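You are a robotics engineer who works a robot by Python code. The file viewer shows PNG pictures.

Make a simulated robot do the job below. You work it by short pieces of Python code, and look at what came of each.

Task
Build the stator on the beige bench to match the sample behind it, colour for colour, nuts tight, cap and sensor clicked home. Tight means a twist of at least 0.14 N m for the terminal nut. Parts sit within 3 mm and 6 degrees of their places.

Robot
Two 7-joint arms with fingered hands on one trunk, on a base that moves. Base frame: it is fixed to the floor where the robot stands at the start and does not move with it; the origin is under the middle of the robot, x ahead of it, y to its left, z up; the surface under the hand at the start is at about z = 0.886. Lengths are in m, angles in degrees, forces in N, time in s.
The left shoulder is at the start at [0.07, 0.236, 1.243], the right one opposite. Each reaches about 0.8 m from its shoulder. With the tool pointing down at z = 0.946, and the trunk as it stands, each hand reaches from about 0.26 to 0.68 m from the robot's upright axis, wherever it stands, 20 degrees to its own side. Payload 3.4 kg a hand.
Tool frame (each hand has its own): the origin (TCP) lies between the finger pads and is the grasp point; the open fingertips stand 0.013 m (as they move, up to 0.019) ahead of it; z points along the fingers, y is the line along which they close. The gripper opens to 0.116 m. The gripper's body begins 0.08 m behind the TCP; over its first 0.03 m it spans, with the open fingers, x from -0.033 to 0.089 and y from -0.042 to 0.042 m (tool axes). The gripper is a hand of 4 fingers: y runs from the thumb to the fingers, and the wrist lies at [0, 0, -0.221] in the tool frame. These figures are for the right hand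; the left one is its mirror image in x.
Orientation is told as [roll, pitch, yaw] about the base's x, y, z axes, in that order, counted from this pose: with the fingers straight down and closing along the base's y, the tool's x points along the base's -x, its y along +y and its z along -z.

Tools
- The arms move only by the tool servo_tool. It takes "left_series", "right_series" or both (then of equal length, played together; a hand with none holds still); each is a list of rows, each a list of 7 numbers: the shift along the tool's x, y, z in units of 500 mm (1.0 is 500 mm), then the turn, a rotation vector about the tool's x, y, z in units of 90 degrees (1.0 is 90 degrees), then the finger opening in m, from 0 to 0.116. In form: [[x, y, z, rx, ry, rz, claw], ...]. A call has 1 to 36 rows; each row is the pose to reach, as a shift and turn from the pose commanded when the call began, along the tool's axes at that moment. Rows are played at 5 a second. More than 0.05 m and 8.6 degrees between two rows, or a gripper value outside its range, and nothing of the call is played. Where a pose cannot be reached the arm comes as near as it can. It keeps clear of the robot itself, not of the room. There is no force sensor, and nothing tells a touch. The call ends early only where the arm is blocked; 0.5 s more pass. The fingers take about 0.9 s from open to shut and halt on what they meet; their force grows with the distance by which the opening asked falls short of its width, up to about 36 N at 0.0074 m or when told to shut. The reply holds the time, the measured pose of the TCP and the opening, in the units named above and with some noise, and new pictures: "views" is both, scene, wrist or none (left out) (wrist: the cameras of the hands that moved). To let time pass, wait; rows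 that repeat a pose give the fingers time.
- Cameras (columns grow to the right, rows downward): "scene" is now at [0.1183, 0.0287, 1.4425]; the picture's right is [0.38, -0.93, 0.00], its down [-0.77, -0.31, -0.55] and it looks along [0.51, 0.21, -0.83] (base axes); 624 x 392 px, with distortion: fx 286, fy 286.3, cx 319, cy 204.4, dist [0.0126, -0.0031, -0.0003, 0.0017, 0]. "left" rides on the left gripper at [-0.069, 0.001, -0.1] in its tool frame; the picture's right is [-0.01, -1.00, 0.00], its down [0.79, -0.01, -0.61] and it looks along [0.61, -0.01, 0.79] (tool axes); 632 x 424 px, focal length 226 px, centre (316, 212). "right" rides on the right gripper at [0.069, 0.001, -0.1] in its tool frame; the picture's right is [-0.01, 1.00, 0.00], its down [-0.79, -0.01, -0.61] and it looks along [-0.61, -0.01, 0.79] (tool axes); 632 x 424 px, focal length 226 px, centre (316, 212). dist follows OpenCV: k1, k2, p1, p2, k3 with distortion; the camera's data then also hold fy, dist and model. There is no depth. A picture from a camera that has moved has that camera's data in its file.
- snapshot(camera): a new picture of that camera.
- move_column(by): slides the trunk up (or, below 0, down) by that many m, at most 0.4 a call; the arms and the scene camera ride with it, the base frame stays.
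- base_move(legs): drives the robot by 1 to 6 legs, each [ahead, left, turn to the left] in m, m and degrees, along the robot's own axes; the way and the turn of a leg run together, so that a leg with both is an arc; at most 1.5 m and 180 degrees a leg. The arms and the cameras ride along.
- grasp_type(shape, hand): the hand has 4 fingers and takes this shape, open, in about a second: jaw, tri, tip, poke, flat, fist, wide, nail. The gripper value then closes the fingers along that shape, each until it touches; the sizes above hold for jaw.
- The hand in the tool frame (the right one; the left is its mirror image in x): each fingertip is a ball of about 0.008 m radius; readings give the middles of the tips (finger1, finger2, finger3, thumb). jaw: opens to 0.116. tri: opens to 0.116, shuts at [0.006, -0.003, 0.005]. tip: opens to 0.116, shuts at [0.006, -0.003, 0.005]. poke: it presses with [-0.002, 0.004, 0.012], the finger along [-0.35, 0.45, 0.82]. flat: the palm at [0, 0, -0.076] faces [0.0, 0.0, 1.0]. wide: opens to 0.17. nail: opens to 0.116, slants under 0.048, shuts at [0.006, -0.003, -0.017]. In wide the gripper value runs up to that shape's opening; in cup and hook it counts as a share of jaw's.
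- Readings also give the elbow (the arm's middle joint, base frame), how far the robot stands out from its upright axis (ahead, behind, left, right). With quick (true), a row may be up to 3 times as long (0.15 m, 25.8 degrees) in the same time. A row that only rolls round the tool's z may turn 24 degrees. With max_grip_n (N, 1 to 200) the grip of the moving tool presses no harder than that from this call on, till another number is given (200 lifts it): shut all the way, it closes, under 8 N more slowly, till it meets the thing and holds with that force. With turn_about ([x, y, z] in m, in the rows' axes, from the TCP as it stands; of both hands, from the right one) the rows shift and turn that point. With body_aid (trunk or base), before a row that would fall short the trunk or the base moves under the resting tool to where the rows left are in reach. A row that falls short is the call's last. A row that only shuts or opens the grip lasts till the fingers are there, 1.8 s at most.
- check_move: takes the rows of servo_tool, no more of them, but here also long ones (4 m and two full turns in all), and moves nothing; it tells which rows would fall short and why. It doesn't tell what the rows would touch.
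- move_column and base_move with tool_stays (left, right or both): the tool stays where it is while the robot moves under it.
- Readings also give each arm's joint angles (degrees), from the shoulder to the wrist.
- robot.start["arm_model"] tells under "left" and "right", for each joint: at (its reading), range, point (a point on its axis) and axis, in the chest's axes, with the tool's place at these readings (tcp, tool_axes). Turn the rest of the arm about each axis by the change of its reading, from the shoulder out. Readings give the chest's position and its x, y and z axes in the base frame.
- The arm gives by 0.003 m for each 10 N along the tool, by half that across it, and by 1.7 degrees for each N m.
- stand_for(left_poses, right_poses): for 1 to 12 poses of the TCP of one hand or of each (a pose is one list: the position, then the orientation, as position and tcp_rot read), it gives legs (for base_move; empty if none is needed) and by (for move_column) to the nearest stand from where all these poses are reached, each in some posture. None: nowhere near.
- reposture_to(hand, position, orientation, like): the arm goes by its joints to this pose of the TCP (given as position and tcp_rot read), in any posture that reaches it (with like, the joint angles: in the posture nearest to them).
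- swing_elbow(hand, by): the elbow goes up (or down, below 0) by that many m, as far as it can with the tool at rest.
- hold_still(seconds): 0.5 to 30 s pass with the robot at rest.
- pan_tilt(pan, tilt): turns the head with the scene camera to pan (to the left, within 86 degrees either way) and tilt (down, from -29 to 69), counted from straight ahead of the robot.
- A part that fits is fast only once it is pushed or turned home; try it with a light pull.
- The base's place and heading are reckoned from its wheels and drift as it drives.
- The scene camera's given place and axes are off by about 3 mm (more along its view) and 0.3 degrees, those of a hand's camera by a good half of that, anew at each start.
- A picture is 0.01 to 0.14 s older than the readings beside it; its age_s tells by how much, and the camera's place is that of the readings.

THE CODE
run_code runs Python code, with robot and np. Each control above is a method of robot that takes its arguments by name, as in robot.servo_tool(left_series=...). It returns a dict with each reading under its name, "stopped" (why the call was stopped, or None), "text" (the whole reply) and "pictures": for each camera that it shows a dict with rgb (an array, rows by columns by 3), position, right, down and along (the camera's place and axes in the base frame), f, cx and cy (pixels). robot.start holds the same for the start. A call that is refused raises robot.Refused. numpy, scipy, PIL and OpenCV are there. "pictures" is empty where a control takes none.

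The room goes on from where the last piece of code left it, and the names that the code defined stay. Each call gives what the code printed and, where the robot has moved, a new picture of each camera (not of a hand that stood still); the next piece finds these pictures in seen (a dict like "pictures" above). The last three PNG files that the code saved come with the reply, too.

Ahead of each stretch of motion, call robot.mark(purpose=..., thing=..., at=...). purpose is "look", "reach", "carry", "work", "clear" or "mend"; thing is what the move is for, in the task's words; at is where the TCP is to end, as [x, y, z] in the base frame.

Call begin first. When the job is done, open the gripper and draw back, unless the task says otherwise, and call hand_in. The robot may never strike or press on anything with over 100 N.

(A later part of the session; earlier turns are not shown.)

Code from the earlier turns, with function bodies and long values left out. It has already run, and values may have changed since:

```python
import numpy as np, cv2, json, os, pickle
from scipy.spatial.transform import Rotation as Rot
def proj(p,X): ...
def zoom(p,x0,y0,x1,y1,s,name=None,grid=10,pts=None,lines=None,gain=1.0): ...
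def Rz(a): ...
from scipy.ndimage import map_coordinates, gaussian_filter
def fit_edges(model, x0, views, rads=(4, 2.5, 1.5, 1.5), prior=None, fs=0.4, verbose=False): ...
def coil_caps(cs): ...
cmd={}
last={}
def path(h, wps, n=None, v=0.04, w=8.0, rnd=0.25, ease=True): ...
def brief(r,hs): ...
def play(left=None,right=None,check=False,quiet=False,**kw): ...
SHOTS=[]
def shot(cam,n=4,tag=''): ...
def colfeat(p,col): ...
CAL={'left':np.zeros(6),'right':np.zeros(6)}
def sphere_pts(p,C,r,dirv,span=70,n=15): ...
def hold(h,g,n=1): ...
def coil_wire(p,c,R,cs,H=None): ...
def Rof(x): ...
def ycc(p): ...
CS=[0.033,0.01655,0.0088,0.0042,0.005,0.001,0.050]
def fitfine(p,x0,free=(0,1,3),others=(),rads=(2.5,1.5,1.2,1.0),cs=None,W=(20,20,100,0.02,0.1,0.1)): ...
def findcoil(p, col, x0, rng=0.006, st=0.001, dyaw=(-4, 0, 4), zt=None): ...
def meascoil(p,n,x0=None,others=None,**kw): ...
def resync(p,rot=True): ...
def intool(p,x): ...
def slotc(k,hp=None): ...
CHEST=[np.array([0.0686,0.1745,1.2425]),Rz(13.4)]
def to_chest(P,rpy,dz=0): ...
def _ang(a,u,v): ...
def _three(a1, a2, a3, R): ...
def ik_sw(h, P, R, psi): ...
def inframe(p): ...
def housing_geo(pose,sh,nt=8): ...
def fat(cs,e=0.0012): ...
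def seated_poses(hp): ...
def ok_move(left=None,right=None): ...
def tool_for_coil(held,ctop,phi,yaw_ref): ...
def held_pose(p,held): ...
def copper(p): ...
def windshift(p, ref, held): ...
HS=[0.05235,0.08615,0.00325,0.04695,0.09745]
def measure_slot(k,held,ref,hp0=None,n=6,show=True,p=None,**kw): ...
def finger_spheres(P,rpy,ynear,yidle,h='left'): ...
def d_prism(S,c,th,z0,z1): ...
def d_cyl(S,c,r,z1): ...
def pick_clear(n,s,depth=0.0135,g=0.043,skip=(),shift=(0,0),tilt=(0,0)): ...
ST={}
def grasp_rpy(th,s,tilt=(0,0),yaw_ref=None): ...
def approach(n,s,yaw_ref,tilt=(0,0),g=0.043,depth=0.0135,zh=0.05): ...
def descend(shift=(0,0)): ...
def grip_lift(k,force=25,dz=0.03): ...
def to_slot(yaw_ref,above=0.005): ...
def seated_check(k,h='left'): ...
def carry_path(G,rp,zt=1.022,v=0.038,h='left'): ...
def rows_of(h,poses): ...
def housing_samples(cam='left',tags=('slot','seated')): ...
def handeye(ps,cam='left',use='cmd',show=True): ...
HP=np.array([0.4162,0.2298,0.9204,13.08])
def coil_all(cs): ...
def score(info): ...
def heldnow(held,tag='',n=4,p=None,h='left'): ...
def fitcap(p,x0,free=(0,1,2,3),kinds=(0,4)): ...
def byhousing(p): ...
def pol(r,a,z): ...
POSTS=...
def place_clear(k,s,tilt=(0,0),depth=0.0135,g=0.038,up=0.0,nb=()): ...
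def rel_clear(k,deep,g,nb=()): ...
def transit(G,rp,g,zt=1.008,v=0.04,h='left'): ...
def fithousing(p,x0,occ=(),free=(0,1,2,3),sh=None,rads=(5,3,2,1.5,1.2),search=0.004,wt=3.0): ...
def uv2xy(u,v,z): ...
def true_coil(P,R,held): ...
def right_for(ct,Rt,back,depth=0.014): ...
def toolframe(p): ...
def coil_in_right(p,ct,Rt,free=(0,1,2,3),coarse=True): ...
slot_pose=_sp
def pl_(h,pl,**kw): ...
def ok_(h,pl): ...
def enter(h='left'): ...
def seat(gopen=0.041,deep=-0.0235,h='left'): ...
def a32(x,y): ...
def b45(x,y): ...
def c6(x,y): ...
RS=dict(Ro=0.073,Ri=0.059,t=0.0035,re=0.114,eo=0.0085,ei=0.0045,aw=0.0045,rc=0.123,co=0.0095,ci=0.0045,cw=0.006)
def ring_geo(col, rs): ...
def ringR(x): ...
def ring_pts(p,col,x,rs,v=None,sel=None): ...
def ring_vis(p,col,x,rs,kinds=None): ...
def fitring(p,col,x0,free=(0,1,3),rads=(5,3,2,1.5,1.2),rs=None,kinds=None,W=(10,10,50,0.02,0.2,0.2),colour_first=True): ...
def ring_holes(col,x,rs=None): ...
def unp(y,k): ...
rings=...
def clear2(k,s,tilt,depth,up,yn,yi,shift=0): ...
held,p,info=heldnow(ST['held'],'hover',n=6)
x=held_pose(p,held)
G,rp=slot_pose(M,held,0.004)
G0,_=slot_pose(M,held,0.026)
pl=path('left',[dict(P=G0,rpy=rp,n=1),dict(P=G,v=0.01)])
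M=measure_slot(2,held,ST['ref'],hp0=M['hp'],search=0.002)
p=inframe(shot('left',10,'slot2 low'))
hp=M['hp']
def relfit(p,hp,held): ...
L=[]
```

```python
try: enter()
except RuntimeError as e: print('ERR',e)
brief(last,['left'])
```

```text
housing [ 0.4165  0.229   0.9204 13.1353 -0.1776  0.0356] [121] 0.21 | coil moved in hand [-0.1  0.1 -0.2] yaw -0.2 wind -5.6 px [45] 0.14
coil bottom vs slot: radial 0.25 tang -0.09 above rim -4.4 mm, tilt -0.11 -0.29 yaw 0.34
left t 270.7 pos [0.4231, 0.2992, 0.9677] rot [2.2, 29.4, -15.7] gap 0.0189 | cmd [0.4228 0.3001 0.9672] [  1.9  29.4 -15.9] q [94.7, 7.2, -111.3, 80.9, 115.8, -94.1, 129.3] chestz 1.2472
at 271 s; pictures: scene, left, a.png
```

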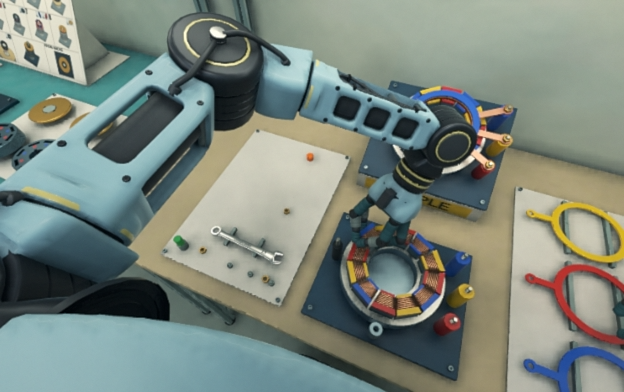

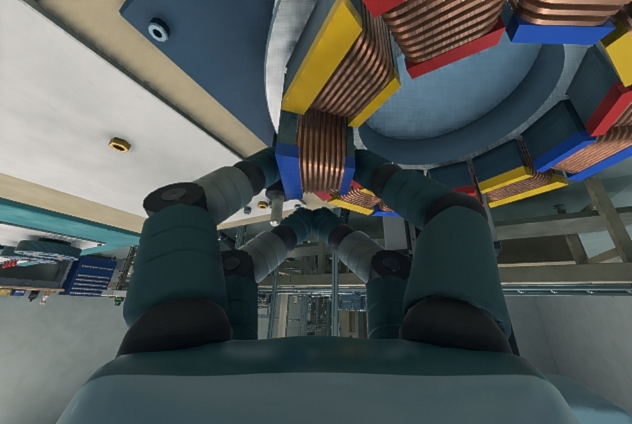

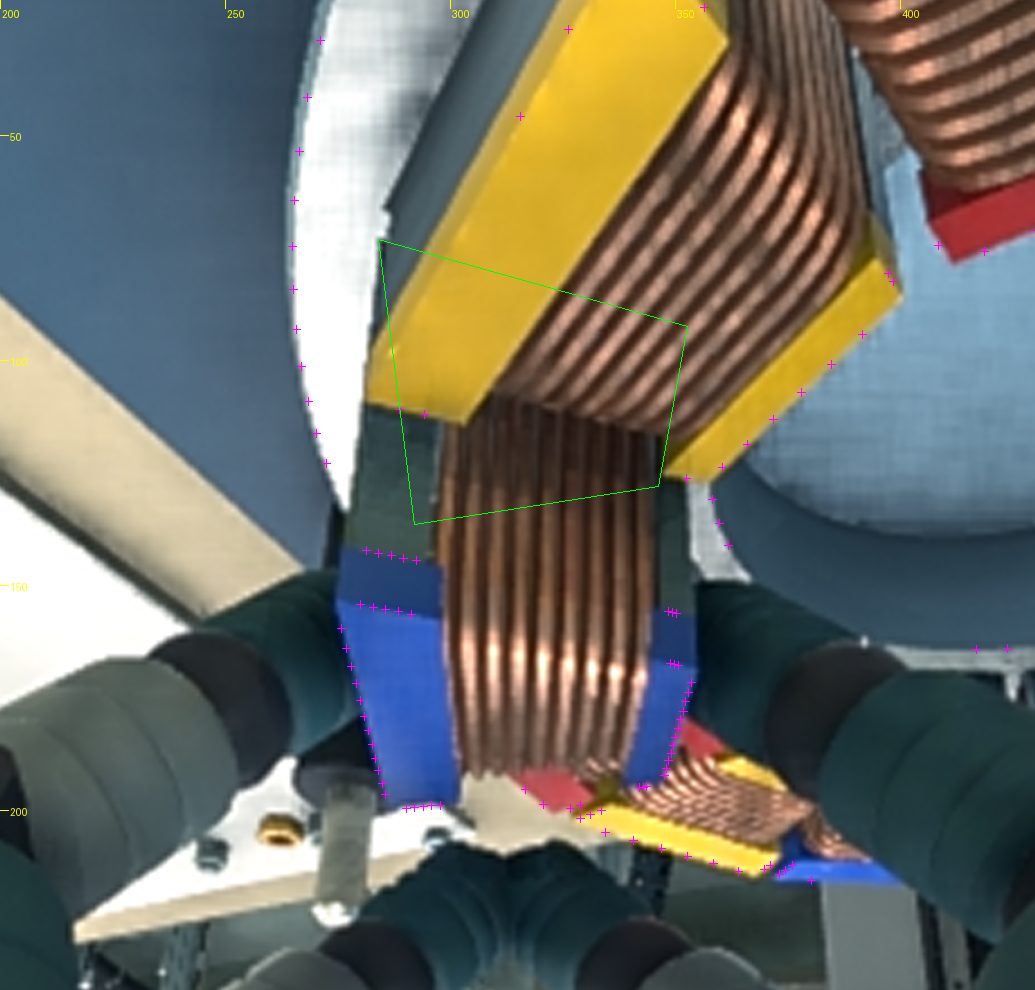

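```python
try: seat(gopen=0.040,deep=-0.021)
except RuntimeError as e: print('ERR',e)
brief(last,['left']); print(last['left_fingertips'])
```

```text
housing [ 0.4159  0.2283  0.9199 13.0806  0.1864  0.0013] [97] 0.17 | coil moved in hand [-0.4 -0.1 -0.6] yaw -0.5 wind 3.3 px [47] 0.11
coil bottom vs slot: radial 0.73 tang -0.37 above rim -20.9 mm, tilt -0.07 0.36 yaw 0.05
seated top vs slot [ 0.6 -0.4 26.6] yaw -0.1 [42] 0.06 housing [125] 0.27
left t 273.7 pos [0.4222, 0.3003, 0.9509] rot [1.4, 29.5, -16.4] gap 0.04 | cmd [0.4228 0.3    0.9507] [  1.6  29.5 -16.5] q [92.7, 6.8, -112.0, 79.6, 114.6, -92.9, 127.9] chestz 1.2458  
[[-0.019, 0.0278, 0.0054], [0.0194, 0.0281, 0.0054], [0.0189, -0.0297, 0.0051], [-0.0182, -0.0284, 0.0048]]
at 274 s; pictures: scene, left, a.png, b.png
```

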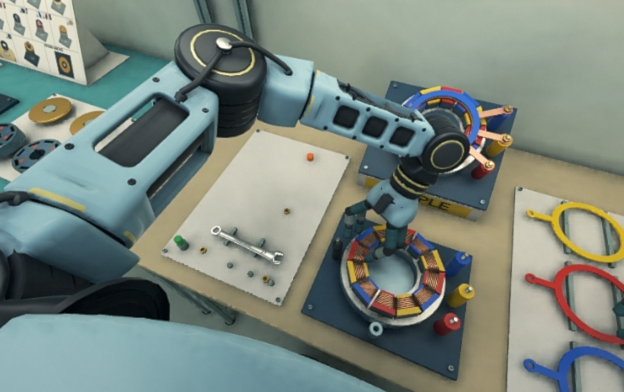

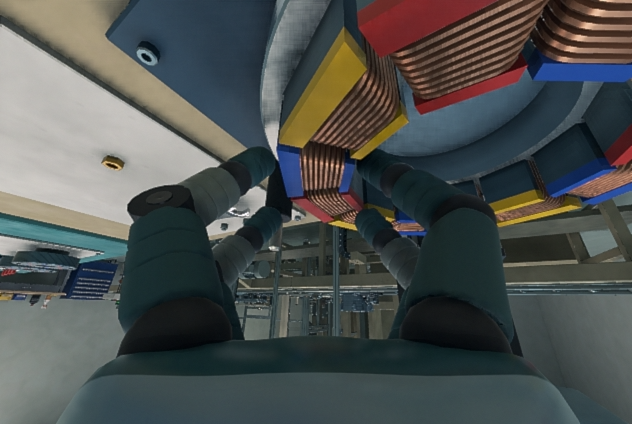

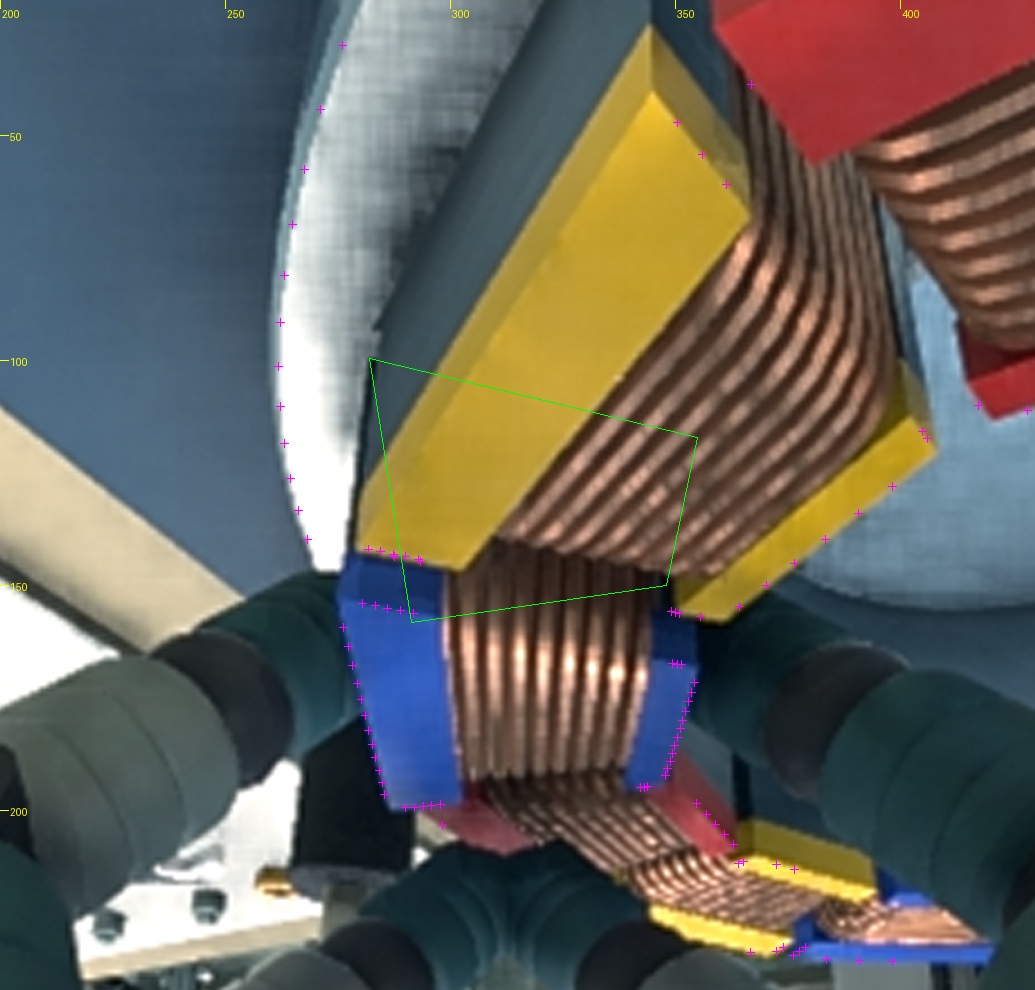

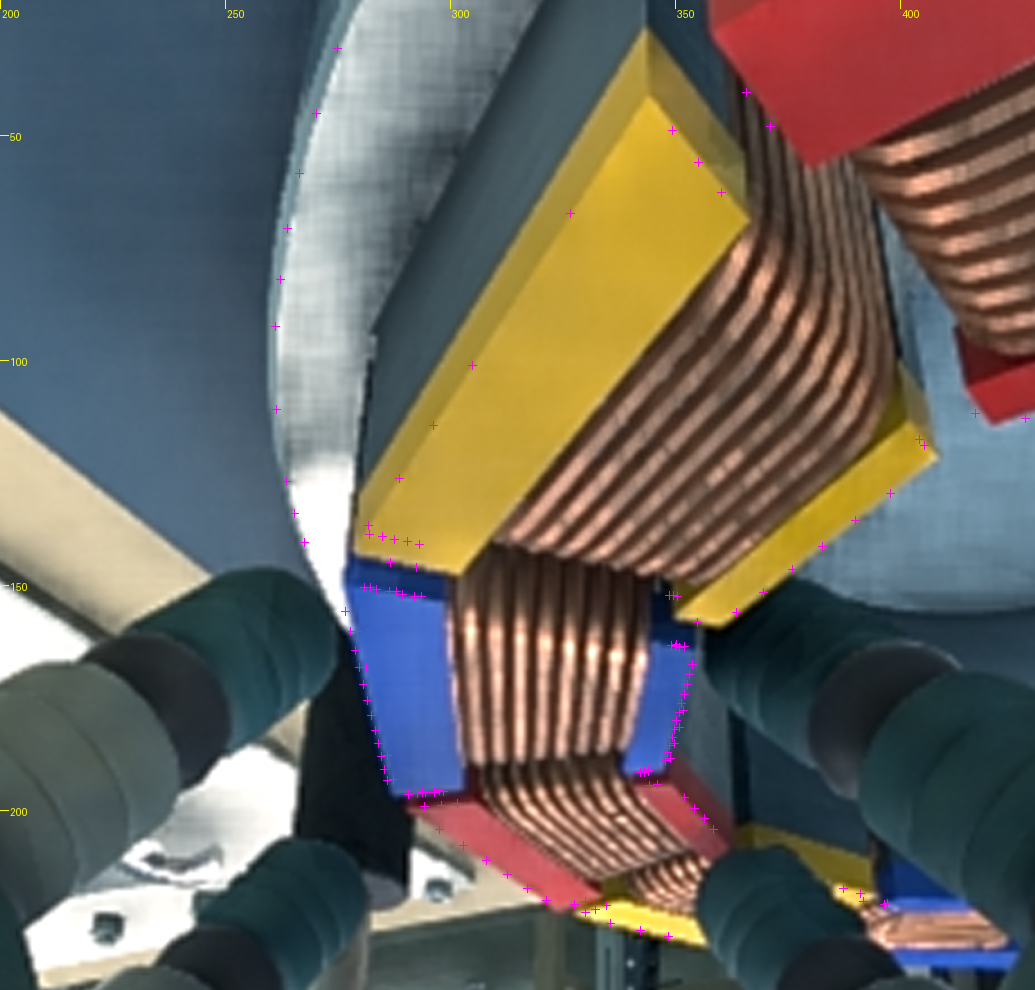

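```python
print(cmd['right'], rings, RS, POSTS)
print(last['chest position'], CHEST[0])
def xy2uv(P): c,s=np.cos(np.radians(13)),np.sin(np.radians(13)); return np.array([P[0]*c+P[1]*s,-P[0]*s+P[1]*c])
print(xy2uv(HP), uv2xy(0.4569,0.1295,0))
def fakecam(h,P,rpy):
    p=dict(SHOTS[-1]) ; p=dict([q for q in SHOTS if q['cam']==h][-1]); p['cmd']={h:dict(P=np.array(P),rpy=np.array(rpy,float),g=0)}; return inframe(p)
def pol(r,a,z): return np.r_[HP[:2]+r*np.array([np.cos(np.radians(a)),np.sin(np.radians(a))]),z]
KEY={'pin':pol(0.113,103.08,0.9685),'r':pol(0.123,255.08,0.962),'y':pol(0.123,283.08,0.9655),'b':pol(0.123,311.08,0.969),'C':pol(0,0,0.9465),'holder':pol(0.112,193.08,0.923)}
for (u,v,z,rp) in [(0.49,0.205,1.03,[0,-55,-77]),(0.52,0.205,1.03,[0,-55,-77]),(0.52,0.2,1.03,[0,-55,-95]),(0.52,0.2,1.03,[0,-50,-100])]:
    G=uv2xy(u,v,z); q=fakecam('left',G,rp); print(u,v,z,rp,'cam',np.round(xy2uv(q['position']),3),round(q['position'][2],3),{k:np.round(proj(q,X)[0]).astype(int).tolist() for k,X in KEY.items()})
    for psi in (-40,-20,0,20,40):
        s=[a for a in ik_sw('left',*to_chest(G,rp),psi) if a[1]>0 and a[0][5]<0]
        print('   ',psi,[(np.round(a[0]).astype(int).tolist(),round(a[1])) for a in s])
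```

```text
{'P': array([ 0.5351, -0.1188,  0.965 ]), 'rpy': array([  0.,   0., 103.]), 'g': 0.021} {'r': array([  0.596 ,  -0.1047,   0.8985, 103.    ,   0.    ,   0.    ]), 'b': array([  0.44  ,  -0.1405,   0.8985, 102.9   ,   0.    ,   0.    ]), 'y': array([  0.7528,  -0.069 ,   0.8985, 102.7   ,   0.    ,   0.    ])} {'Ro': 0.072, 'Ri': 0.059, 't': 0.003, 're': 0.112, 'eo': 0.0098, 'ei': 0.0045, 'aw': 0.006, 'rc': 0.1235, 'co': 0.0095, 'ci': 0.0048, 'cw': 0.006} {'r': array([0.3845, 0.1109, 0.9465]), 'y': array([0.444, 0.11 , 0.95 ]), 'b': array([0.497 , 0.1371, 0.9535]), 'k': array([0.3904, 0.3408, 0.9465])}
[0.0701, 0.1737, 1.2458] [0.0686 0.1745 1.2425]
[0.4572 0.1303] [0.4161 0.229  0.    ]
0.49 0.205 1.03 [0, -55, -77] cam [0.49  0.248] 1.143 {'pin': [358, 276], 'r': [400, 61], 'y': [346, 47], 'b': [292, 53], 'C': [348, 158], 'holder': [448, 170]}
    -40 [([21, 44, -27, 122, 91, -72, 45], 22)]
    -20 [([39, 58, -50, 122, 103, -55, 43], 22)]
    0 [([75, 65, -90, 122, 120, -40, 35], 22)]
    20 [([111, 58, -131, 122, 149, -28, 14], 15)]
    40 []
0.52 0.205 1.03 [0, -55, -77] cam [0.52  0.248] 1.143 {'pin': [398, 276], 'r': [428, 61], 'y': [374, 47], 'b': [321, 54], 'C': [379, 158], 'holder': [475, 170]}
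    -40 [([27, 42, -31, 115, 93, -72, 43], 29)]
    -20 [([44, 55, -54, 115, 106, -56, 40], 29)]
    0 [([76, 61, -90, 115, 124, -42, 31], 29)]
    20 [([108, 55, -127, 115, 152, -31, 11], 12)]
    40 []
0.52 0.2 1.03 [0, -55, -95] cam [0.533 0.241] 1.143 {'pin': [410, 254], 'r': [370, 44], 'y': [316, 43], 'b': [266, 62], 'C': [353, 148], 'holder': [441, 134]}
    -40 [([39, 36, -38, 101, 103, -85, 27], 30)]
    -20 [([55, 47, -61, 101, 117, -71, 22], 43)]
    0 [([78, 51, -91, 101, 135, -59, 12], 29)]
    20 [([102, 46, -120, 101, 157, -51, -2], 7)]
    40 []
0.52 0.2 1.03 [0, -50, -100] cam [0.533 0.23 ] 1.147 {'pin': [409, 239], 'r': [356, 19], 'y': [299, 22], 'b': [248, 48], 'C': [346, 135], 'holder': [434, 112]}
    -40 [([43, 34, -41, 98, 100, -90, 26], 25)]
    -20 [([59, 44, -63, 98, 115, -76, 22], 39)]
    0 [([81, 47, -91, 98, 132, -64, 14], 32)]
    20 [([103, 43, -119, 98, 152, -55, 0], 12)]
    40 []
at 274 s; pictures: none, as the robot has not moved
```

```python
p=inframe(shot('right',8,'ring hover'))
ims=[]
for col in 'rb':
    x,info=fitring(p,col,rings[col],free=(0,1,3)); print(col,np.round(x,4),info['n'],round(info['med'],2))
    x2,info2=fitring(p,col,x,free=(0,1,2,3),rads=(2,1.5,1.2,1.0),colour_first=False); print(col,np.round(x2,4),info2['n'],round(info2['med'],2))
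    x3,info3=fitring(p,col,x2,free=range(6),rads=(2,1.5,1.2,1.0),colour_first=False); print(col,np.round(x3,4),info3['n'],round(info3['med'],2))
    ims.append(info2['pts'])
zoom(p,0,0,632,424,2,'a.png',grid=50,pts=np.vstack(ims))
print(last['right_position'],last['right_tcp_rot'],last['right_fingertips'],CAL)
```

```text
r [  0.5942  -0.1028   0.8985 102.9696   0.       0.    ] [139] 0.13
r [  0.5942  -0.1028   0.8984 102.9699   0.       0.    ] [138] 0.11
r [  0.5942  -0.1028   0.8985 102.9639  -0.1663  -0.0065] [138] 0.11
b [  0.4374  -0.1387   0.8985 103.4731   0.       0.    ] [97] 0.17
b [  0.4378  -0.1386   0.899  102.3931   0.       0.    ] [109] 0.13
b [  0.4379  -0.1386   0.8991 102.3894  -0.3186  -0.0061] [110] 0.1
[0.5357, -0.1201, 0.9654] [-0.1, 0.0, 103.1] [[0.0187, 0.0189, 0.0042], [-0.0182, 0.0182, 0.0048], [-0.0193, -0.0193, 0.005], [0.0192, -0.0194, 0.0056]] {'left': array([ 0.0006, -0.0004,  0.    , -0.0005,  0.0061,  0.    ]), 'right': array([ 0.002 ,  0.0003, -0.0027,  0.    ,  0.    ,  0.    ])}
at 274 s; pictures: a.png
```

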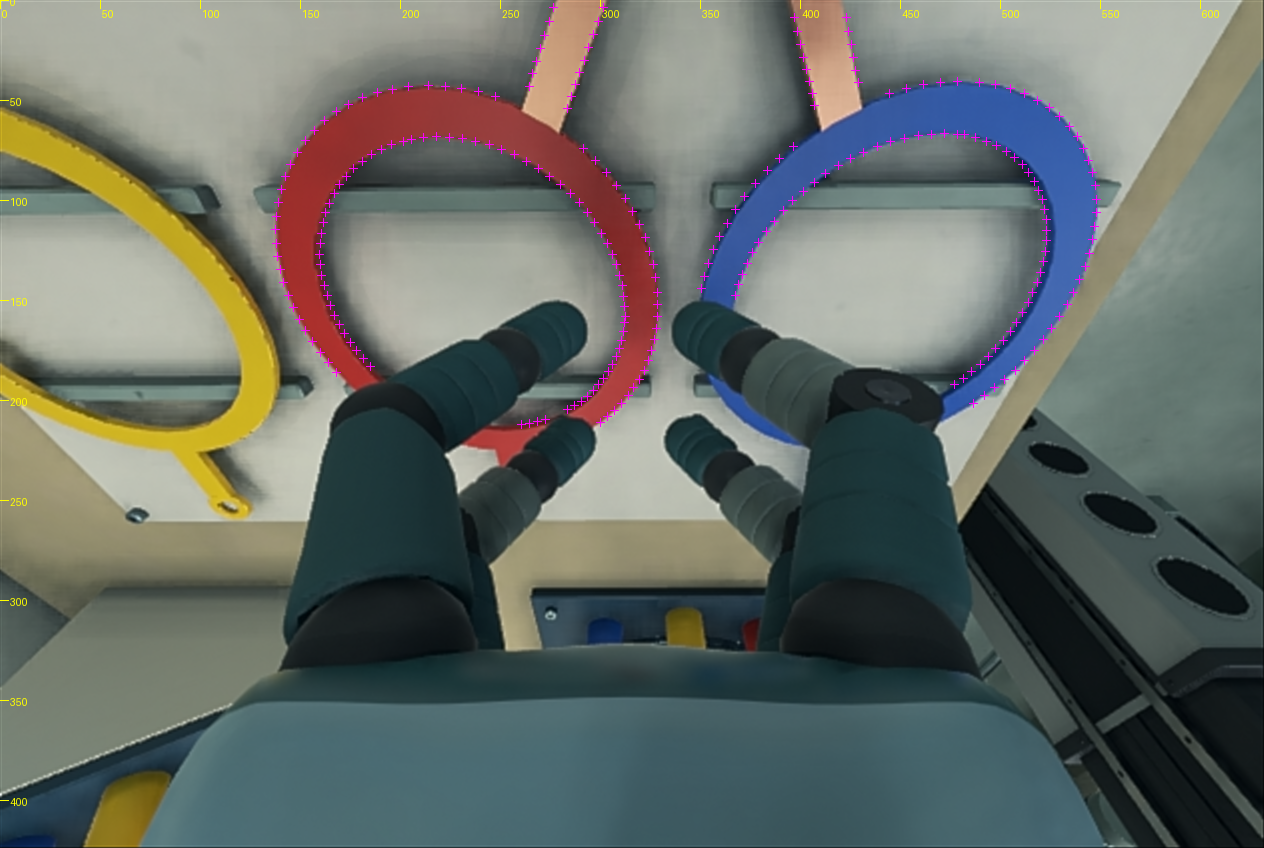

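```python
def ballpts(p,h=None):
    h=p['cam']; P,R=p['tool']; out=[]
    for T in p['read'][h+'_fingertips']:
        T=np.array(T); T[0]=np.sign(T[0])*0.019; C=P+R@T
        out.append(sphere_pts(p,C,0.008,R@np.array([0,-np.sign(T[1])*0.7,0.7]),span=100,n=21)[0])
    return np.vstack(out)
zoom(p,250,135,385,250,8,'a.png',grid=10,pts=ballpts(p),gain=1.3)
for q in SHOTS:
    if q['cam']=='right': print(q['tag'],np.round(q['cmd']['right']['P'],3),np.round(q['cmd']['right']['rpy']),q['cmd']['right']['g'])
```

```text
[ 0.55 -0.06  1.13] [  0.   0. 103.] 0.116
 [ 0.55 -0.06  1.13] [  0.   0. 103.] 0.116
handover [0.445 0.3   1.061] [-91.  -1. 192.] 0.046
handover2 [0.436 0.358 1.06 ] [-95.  -0. 192.] 0.046
held f2 [0.436 0.358 1.06 ] [-95.  -0. 192.] 0.0
slot0 [0.482 0.265 0.996] [  1.  -1. 103.] 0.0
slot0 [0.481 0.264 0.967] [ -0.  -1. 103.] 0.0
slot0 [0.48  0.264 0.958] [ -0.  -1. 103.] 0.0
slot0 [0.48  0.264 0.938] [ -1.  -1. 103.] 0.0
seated0 [0.48  0.264 0.938] [ -1.  -1. 103.] 0.042
ring hover [ 0.535 -0.119  0.965] [  0.   0. 103.] 0.021
at 274 s; pictures: a.png
```

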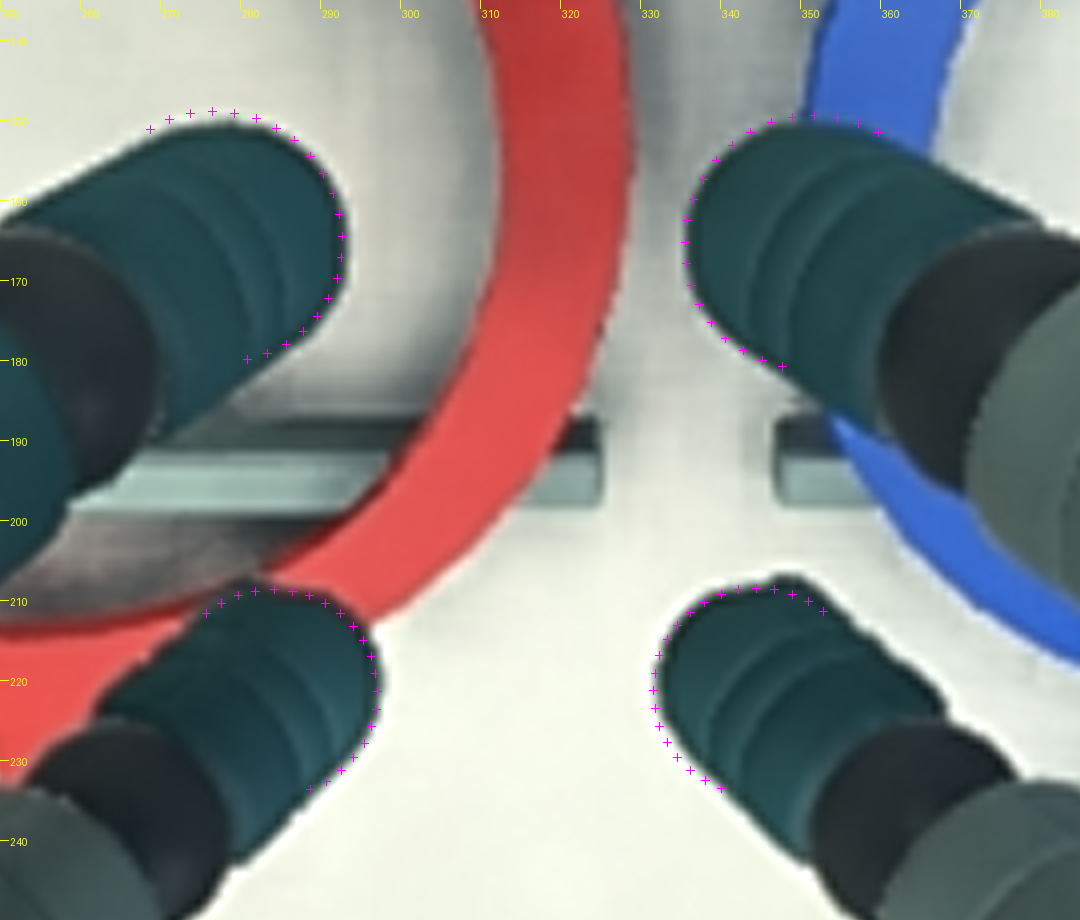

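```python
rings['r']=np.array([0.5942,-0.1028,0.8985,102.97,0,0])
def ring_grasp(x,dz=0.0):
    R=Rz(x[3]); return np.r_[(x[:3]+R@[0,0.0625,0])[:2],x[2]-0.0015+0.005+dz],np.array([0,0,x[3]])
G,rp=ring_grasp(rings['r']); print(G)
OBS=uv2xy(0.50,0.205,1.03); OBSR=np.array([0,-55,-85.])
P0=cmd['left']['P'].copy()
robot.mark(purpose='clear',thing='blue coil',at=(P0+[0,0,0.045]).tolist())
pl1=path('left',[dict(dP=[0,0,0.02],v=0.01),dict(dP=[0,0,0.025],v=0.02)]); ok_move(pl1); play(pl1,quiet=True)
pl=path('left',[dict(P=(cmd['left']['P']*0.8+OBS*0.2)+[0,0,0.015],rpy=cmd['left']['rpy']*0.85+OBSR*0.15,g=0.06),dict(P=OBS,rpy=OBSR,g=0.116)],w=7.5)
pr=path('right',[dict(P=G+[0,0,0.018],rpy=rp,g=0.0195)],n=len(pl))
print(len(pl),play(pl,pr,check=True))
robot.mark(purpose='reach',thing='red ring',at=G.tolist())
ok_move(pl,pr); play(pl,pr)
p=inframe(shot('right',8,'ring low'))
x,info=fitring(p,'r',rings['r'],free=(0,1,2,3),rads=(4,2.5,1.5,1.2,1.0)); print(np.round(x,4),info['n'],round(info['med'],2))
xb,infob=fitring(p,'b',np.array([0.4378,-0.1386,0.899,102.4,0,0]),free=(0,1,2,3),rads=(4,2.5,1.5,1.2,1.0)); print(np.round(xb,4),infob['n'],round(infob['med'],2))
zoom(p,50,0,600,300,2,'a.png',grid=50,pts=np.vstack([info['pts'],infob['pts'],ballpts(p)]))
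print(last['right_fingertips'])
```

```text
[ 0.5333 -0.1168  0.902 ]
16 every row is in reach
left fingertips at the last pose, as now bent (base frame): [[0.47, 0.3, 1.042], [0.468, 0.322, 1.011], [0.412, 0.317, 1.011], [0.414, 0.295, 1.041]]
right fingertips at the last pose, as now bent (base frame): [[0.52, -0.141, 0.916], [0.512, -0.103, 0.915], [0.548, -0.095, 0.915], [0.557, -0.132, 0.915]]
left t 279.2 pos [0.4427, 0.3125, 1.0297] rot [-0.4, -55.0, -84.7] gap 0.1161 | cmd [0.4411 0.3122 1.03  ] [  0. -55. -85.] q [78.3, 59.7, -92.5, 114.3, 129.1, -47.0, 23.3] chestz 1.2434  
right t 279.2 pos [0.5336, -0.1185, 0.9188] rot [-0.1, 0.0, 103.1] gap 0.0194 | cmd [ 0.5333 -0.1168  0.92  ] [  0.   0. 103.] q [109.5, 84.9, -129.2, 113.5, -96.7, 71.0, 29.4] chestz 1.2434  
[  0.5941  -0.103    0.8993 103.0376   0.       0.    ] [127] 0.18
[  0.4331  -0.1399   0.9005 105.981    0.       0.    ] [20] 0.25
[[0.0186, 0.0183, 0.0037], [-0.0188, 0.018, 0.0039], [-0.0184, -0.0182, 0.0051], [0.0189, -0.0178, 0.0056]]
at 279 s; pictures: scene, right, left, a.png
```

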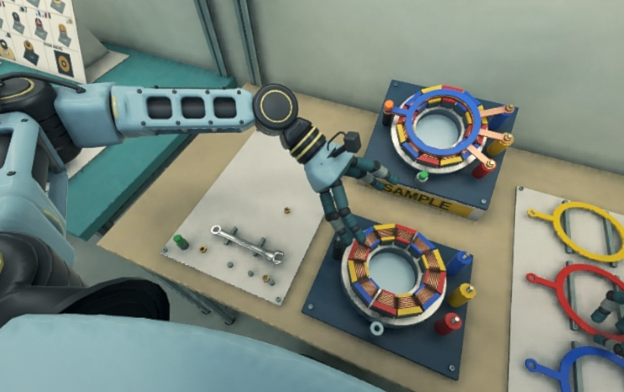

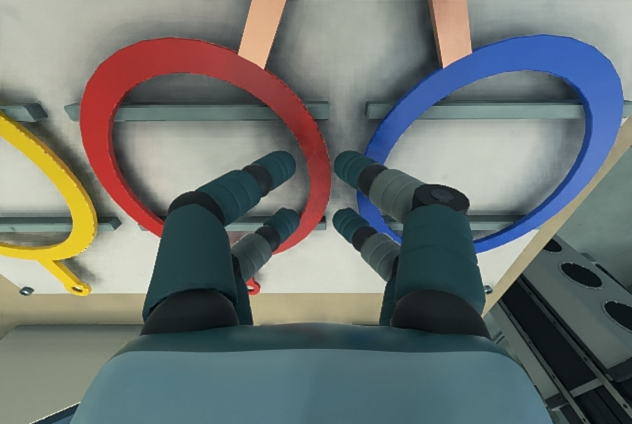

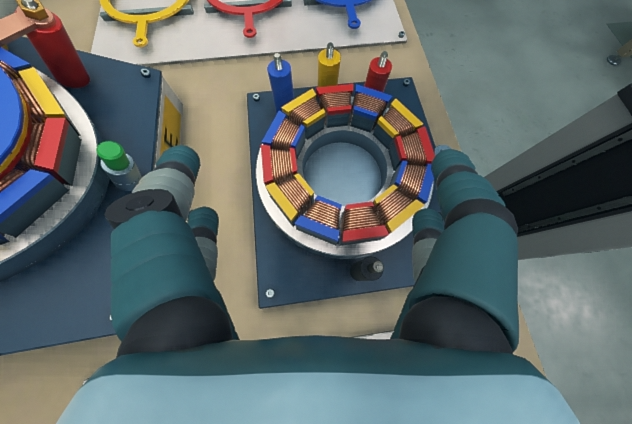

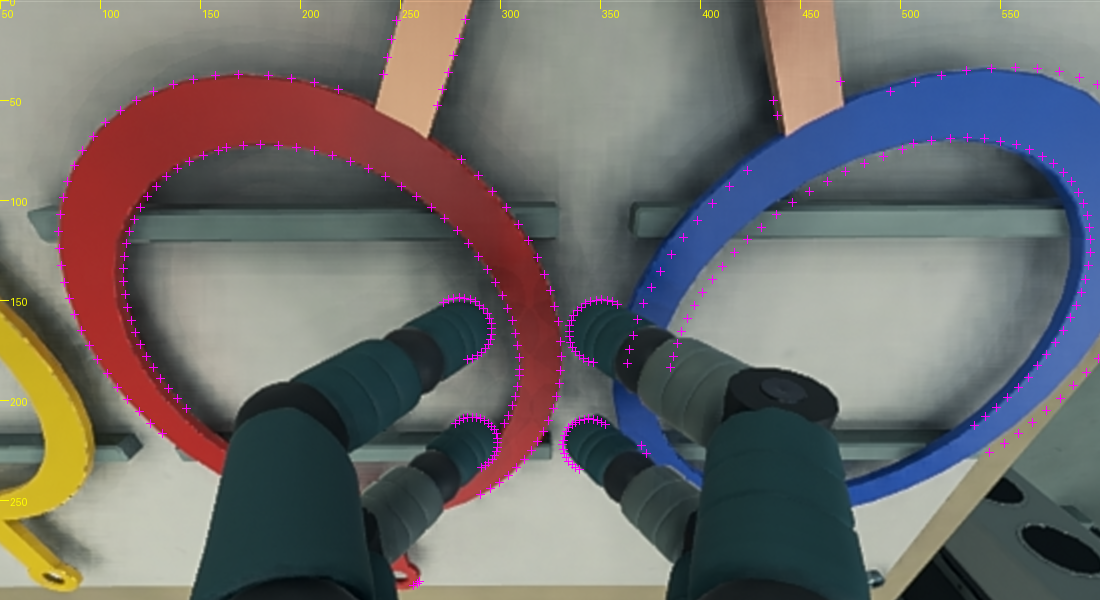

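```python
O0=inframe(shot('left',12,'observer empty'))
G,rp=ring_grasp(x,-0.0005); print(G)
pr=path('right',[dict(P=G,rpy=rp,v=0.007)]); ok_move(None,pr); play(None,pr)
p=inframe(shot('right',8,'ring down'))
x,info=fitring(p,'r',x,free=(0,1,2,3),rads=(3,2,1.5,1.2,1.0)); print(np.round(x,4),info['n'],round(info['med'],2))
x6,info6=fitring(p,'r',x,free=range(6),rads=(2,1.5,1.2,1.0),colour_first=False); print(np.round(x6,4),info6['n'],round(info6['med'],2))
def tips_vs_ring(p,x):
    P,R=p['tool']; Rr=ringR(x)
    for T in p['read'][p['cam']+'_fingertips']:
        T=np.array(T); T[0]=np.sign(T[0])*0.019; q=Rr.T@(P+R@T-x[:3]); r=np.hypot(*q[:2])
        print('  tip r %.1f gap %.1f  z vs mid-plane %.1f'%(r*1000,(max(r-0.072,0.059-r)-0.008)*1000,(q[2]+0.0015)*1000))
tips_vs_ring(p,x6)
zoom(p,50,0,450,320,3,'a.png',grid=50,pts=np.vstack([info6['pts']]))
print(last['right_fingertips'])
```

```text
[ 0.5332 -0.1171  0.9023]
right t 280.7 pos [0.5334, -0.1183, 0.9022] rot [-0.1, 0.0, 103.1] gap 0.0194 | cmd [ 0.5332 -0.1171  0.9023] [  0.   0. 103.] q [107.1, 83.7, -130.1, 112.3, -97.5, 67.8, 29.7] chestz 1.2435  
[  0.5852  -0.1195   0.921  133.4606   0.       0.    ] [30] 0.41
[  0.5859  -0.1186   0.921  132.871   -0.9191   0.386 ] [45] 0.25
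  tip r 69.3 gap -10.7  z vs mid-plane -21.7
  tip r 76.2 gap -3.8  z vs mid-plane -21.3
  tip r 46.2 gap 4.8  z vs mid-plane -22.2
  tip r 33.4 gap 17.6  z vs mid-plane -23.2
[[0.0186, 0.0183, 0.0037], [-0.0188, 0.018, 0.0039], [-0.0184, -0.0182, 0.0051], [0.0189, -0.0178, 0.0056]]
at 281 s; pictures: scene, right, a.png
```

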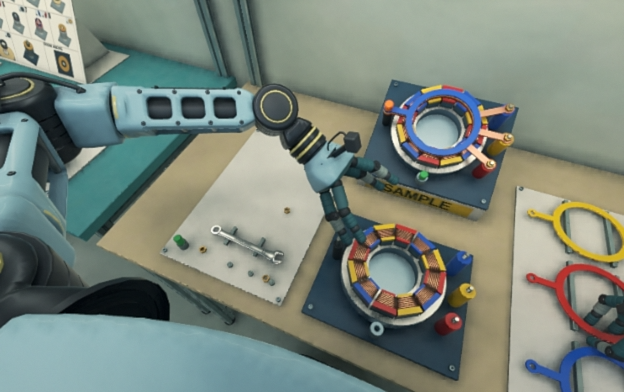

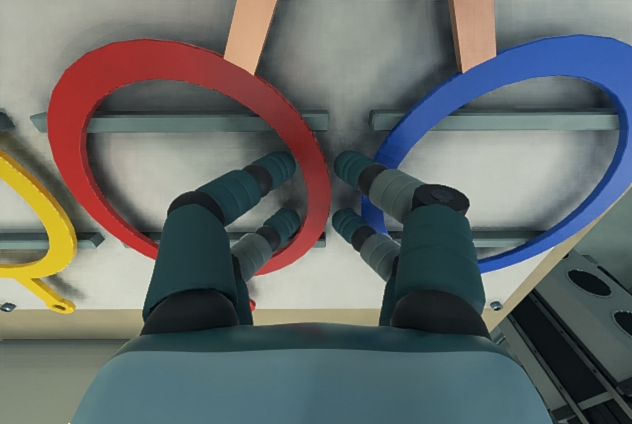

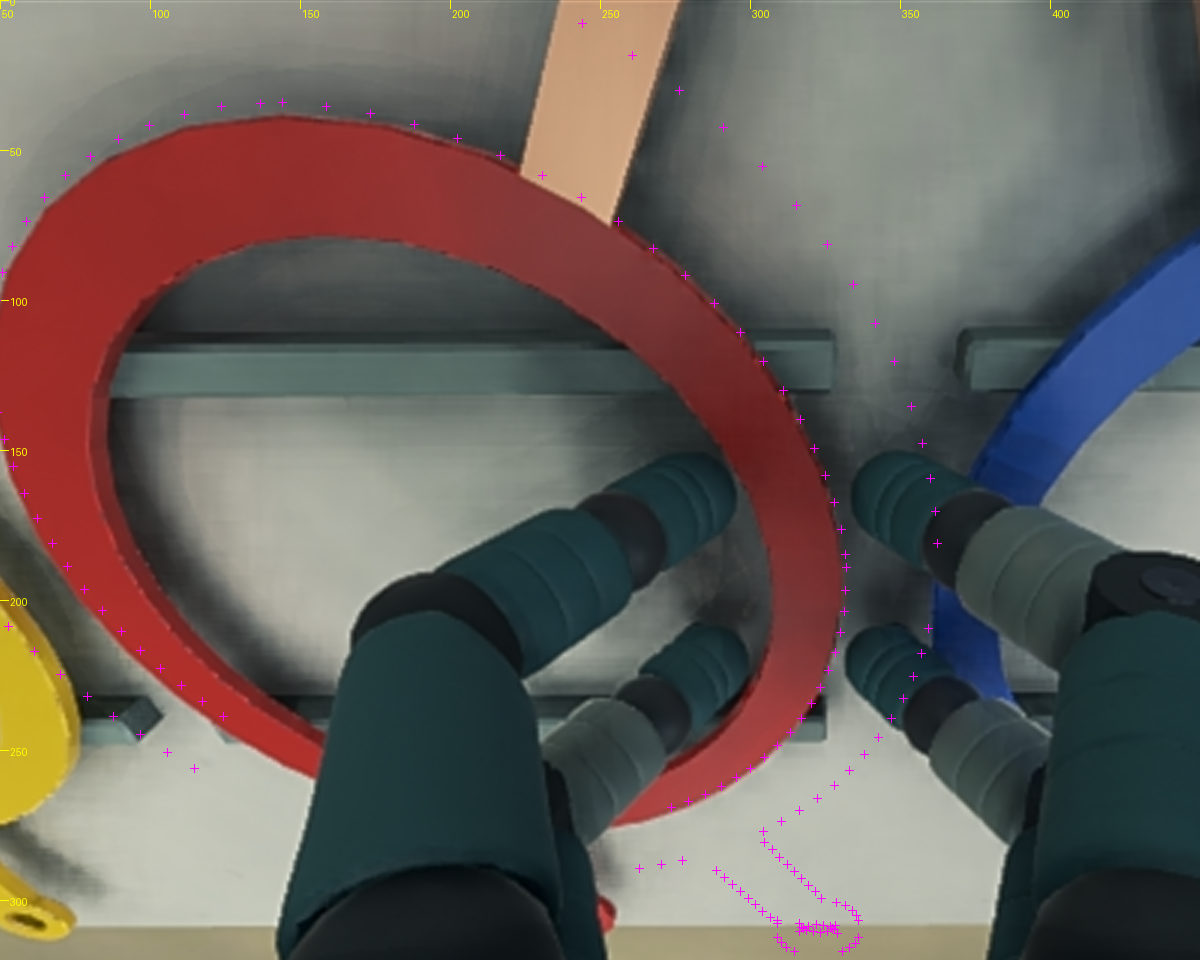

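```python
src='''
def ring_search(p,col,x0,rng=(0.003,0.003,0.003),st=0.001,extra=None):
    F=gaussian_filter(np.clip(colfeat(p,col),0,0.4),0.8); X,D,O,K,f=ring_pts(p,col,x0,RS); v,_=ring_vis(p,col,x0,RS,(0,1,2,4))
    if extra is not None: v&=~extra(X)
    X,O=X[v],O[v]; best=(-9,None)
    for dx in np.arange(-rng[0],rng[0]+1e-9,st):
        for dy in np.arange(-rng[1],rng[1]+1e-9,st):
            for dz in np.arange(-rng[2],rng[2]+1e-9,st):
                a=proj(p,X+[dx,dy,dz]-0.0012*O); b=proj(p,X+[dx,dy,dz]+0.0012*O)
                s=(map_coordinates(F,[a[:,1],a[:,0]],order=1,mode='nearest')-map_coordinates(F,[b[:,1],b[:,0]],order=1,mode='nearest')).mean()
                if s>best[0]: best=(s,np.r_[dx,dy,dz,0,0,0])
    return x0+best[1],best[0]
def fitring2(p,col,x0,free=range(6),rads=(3,2,1.5,1.2,1.0),rng=(0.003,0.003,0.003),W=(200,200,200,0.5,0.5,0.5),extra=None,kinds=None,rs=None):
    rs=RS if rs is None else rs; x0=np.array(x0,float); free=list(free); W=np.array(W); sc=0
    if rng is not None: x0,sc=ring_search(p,col,x0,rng,extra=extra)
    def full(y): x=x0.copy(); x[free]=y; return x
    y=x0[free]; F=ycc(p)
    for rr in (rads[:-2],rads[-2:]):
        if not len(rr): continue
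        v,f=ring_vis(p,col,full(y),rs,kinds)
        if extra is not None: v&=~extra(ring_pts(p,col,full(y),rs)[0])
        y,info=fit_edges(lambda y,k:ring_pts(p,col,full(y),rs,v,f),y,[(F,0.04)],rads=rr,prior=lambda y:(y-x0[free])*W[free])
    info['pts']=ring_pts(p,col,full(y),rs,v,f)[0]; info['K']=ring_geo(col,rs)[3][v]; info['sc']=sc
    return full(y),info
'''
open('lib23.py','w').write(src); exec(src)
x0=np.array([0.5941,-0.103,0.8993,103.0,0,0])
x6,info6=fitring2(p,'r',x0); print(np.round(x6,4),info6['n'],info6['N'],round(info6['med'],2),info6['sc'])
x4,info4=fitring2(p,'r',x0,free=range(4)); print(np.round(x4,4),info4['n'],round(info4['med'],2))
tips_vs_ring(p,x6)
zoom(p,30,0,430,320,3,'a.png',grid=50,pts=np.vstack([info6['pts']]))
```

```text
[  0.5947  -0.1023   0.899  103.2165   0.0427  -0.0708] [113] 131 0.19 0.34180710924152025
[  0.5948  -0.1023   0.899  103.1947   0.       0.    ] [112] 0.22
  tip r 83.9 gap 3.9  z vs mid-plane 1.3
  tip r 83.4 gap 3.4  z vs mid-plane 1.1
  tip r 48.7 gap 2.3  z vs mid-plane -0.2
  tip r 49.5 gap 1.5  z vs mid-plane -0.7
at 281 s; pictures: a.png
```

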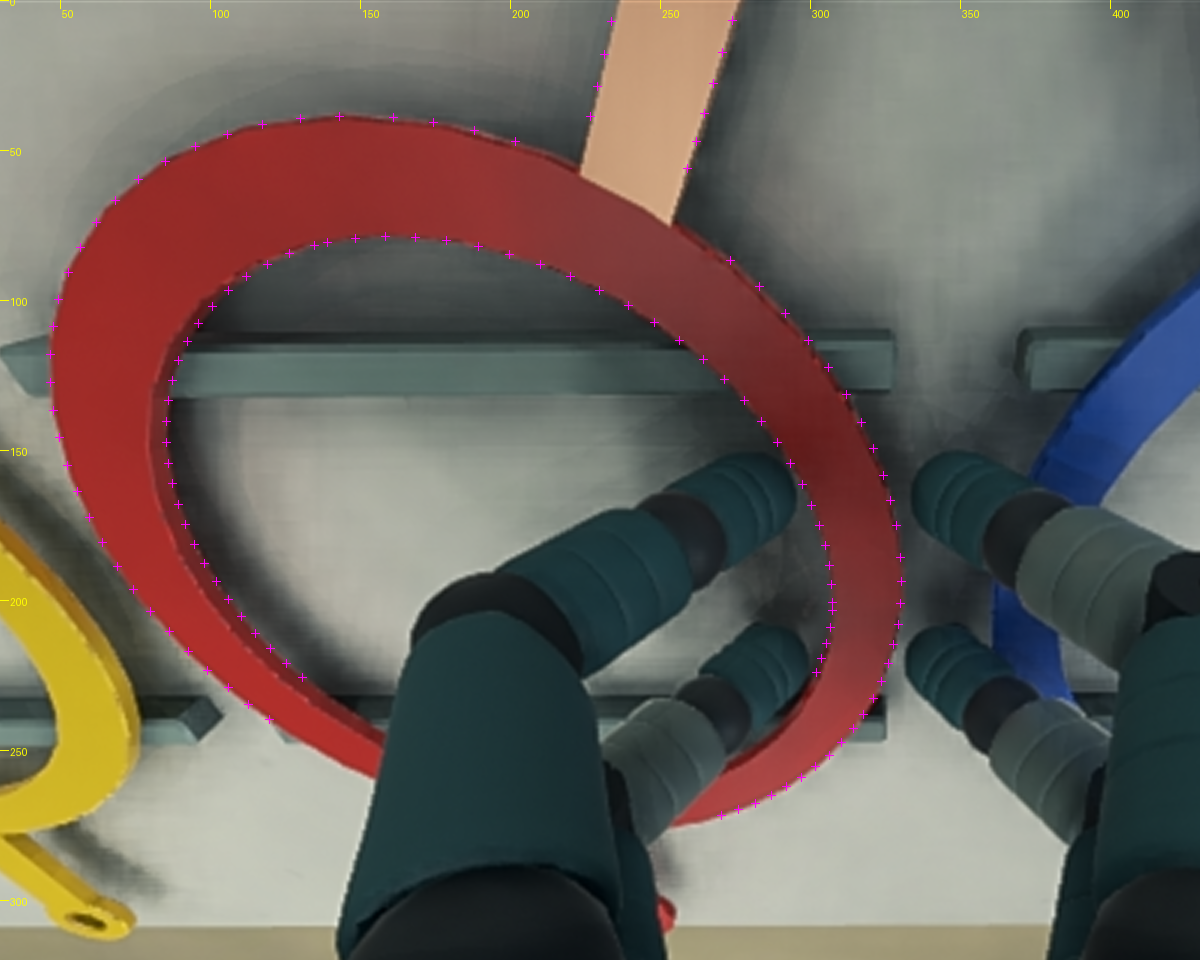

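```python
def ring_intool(p,x):
    P,R=p['tool']; return R.T@(x[:3]-P), R.T@ringR(x)
def ring_from(P,R,held):
    Rw=R@held[1]; e=Rot.from_matrix(Rw).as_euler('ZXY',degrees=True)
    # ringR = Rof(x) @ Rz(yaw) with Rof = euler xy (extrinsic)
    n=Rw[:,2]; rx=-np.degrees(np.arcsin(n[1])); ry=np.degrees(np.arctan2(n[0],n[2])); Rt=Rot.from_euler('xy',[rx,ry],degrees=True).as_matrix(); Z=Rt.T@Rw
    return np.r_[P+R@held[0],np.degrees(np.arctan2(Z[1,0],Z[0,0])),rx,ry]
rh0=ring_intool(p,x6); print(np.round(ring_from(*p['tool'],rh0),4))
play(None,hold('right',0.0,4),max_grip_n=25)
pg=inframe(shot('right',6,'ring gripped'))
xg,ig=fitring2(pg,'r',x6,rng=(0.002,0.002,0.002)); print(np.round(xg,4),ig['n'],round(ig['med'],2)); tips_vs_ring(pg,xg); print(last['right_fingertips'])
zoom(pg,30,0,430,320,3,'a.png',grid=50,pts=np.vstack([ig['pts']]))
```

```text
[  0.5947  -0.1023   0.899  103.2165   0.0427  -0.0708]
right t 282.1 pos [0.5321, -0.1197, 0.9001] rot [-0.1, 0.0, 103.1] gap 0.0082 | cmd [ 0.5332 -0.1171  0.9023] [  0.   0. 103.] q [107.0, 83.7, -130.1, 112.2, -97.5, 67.7, 29.7] chestz 1.2434  
[  0.5944  -0.1035   0.9    102.1881   0.0691   0.064 ] [112] 0.18
  tip r 76.9 gap -3.1  z vs mid-plane 0.1
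  tip r 77.2 gap -2.8  z vs mid-plane -1.1
  tip r 55.8 gap -4.8  z vs mid-plane -0.4
  tip r 54.6 gap -3.6  z vs mid-plane -0.7
[[0.0191, 0.012, 0.0037], [-0.0187, 0.0121, 0.0049], [-0.0186, -0.0104, 0.0042], [0.0177, -0.0112, 0.0046]]
at 282 s; pictures: scene, right, a.png
```

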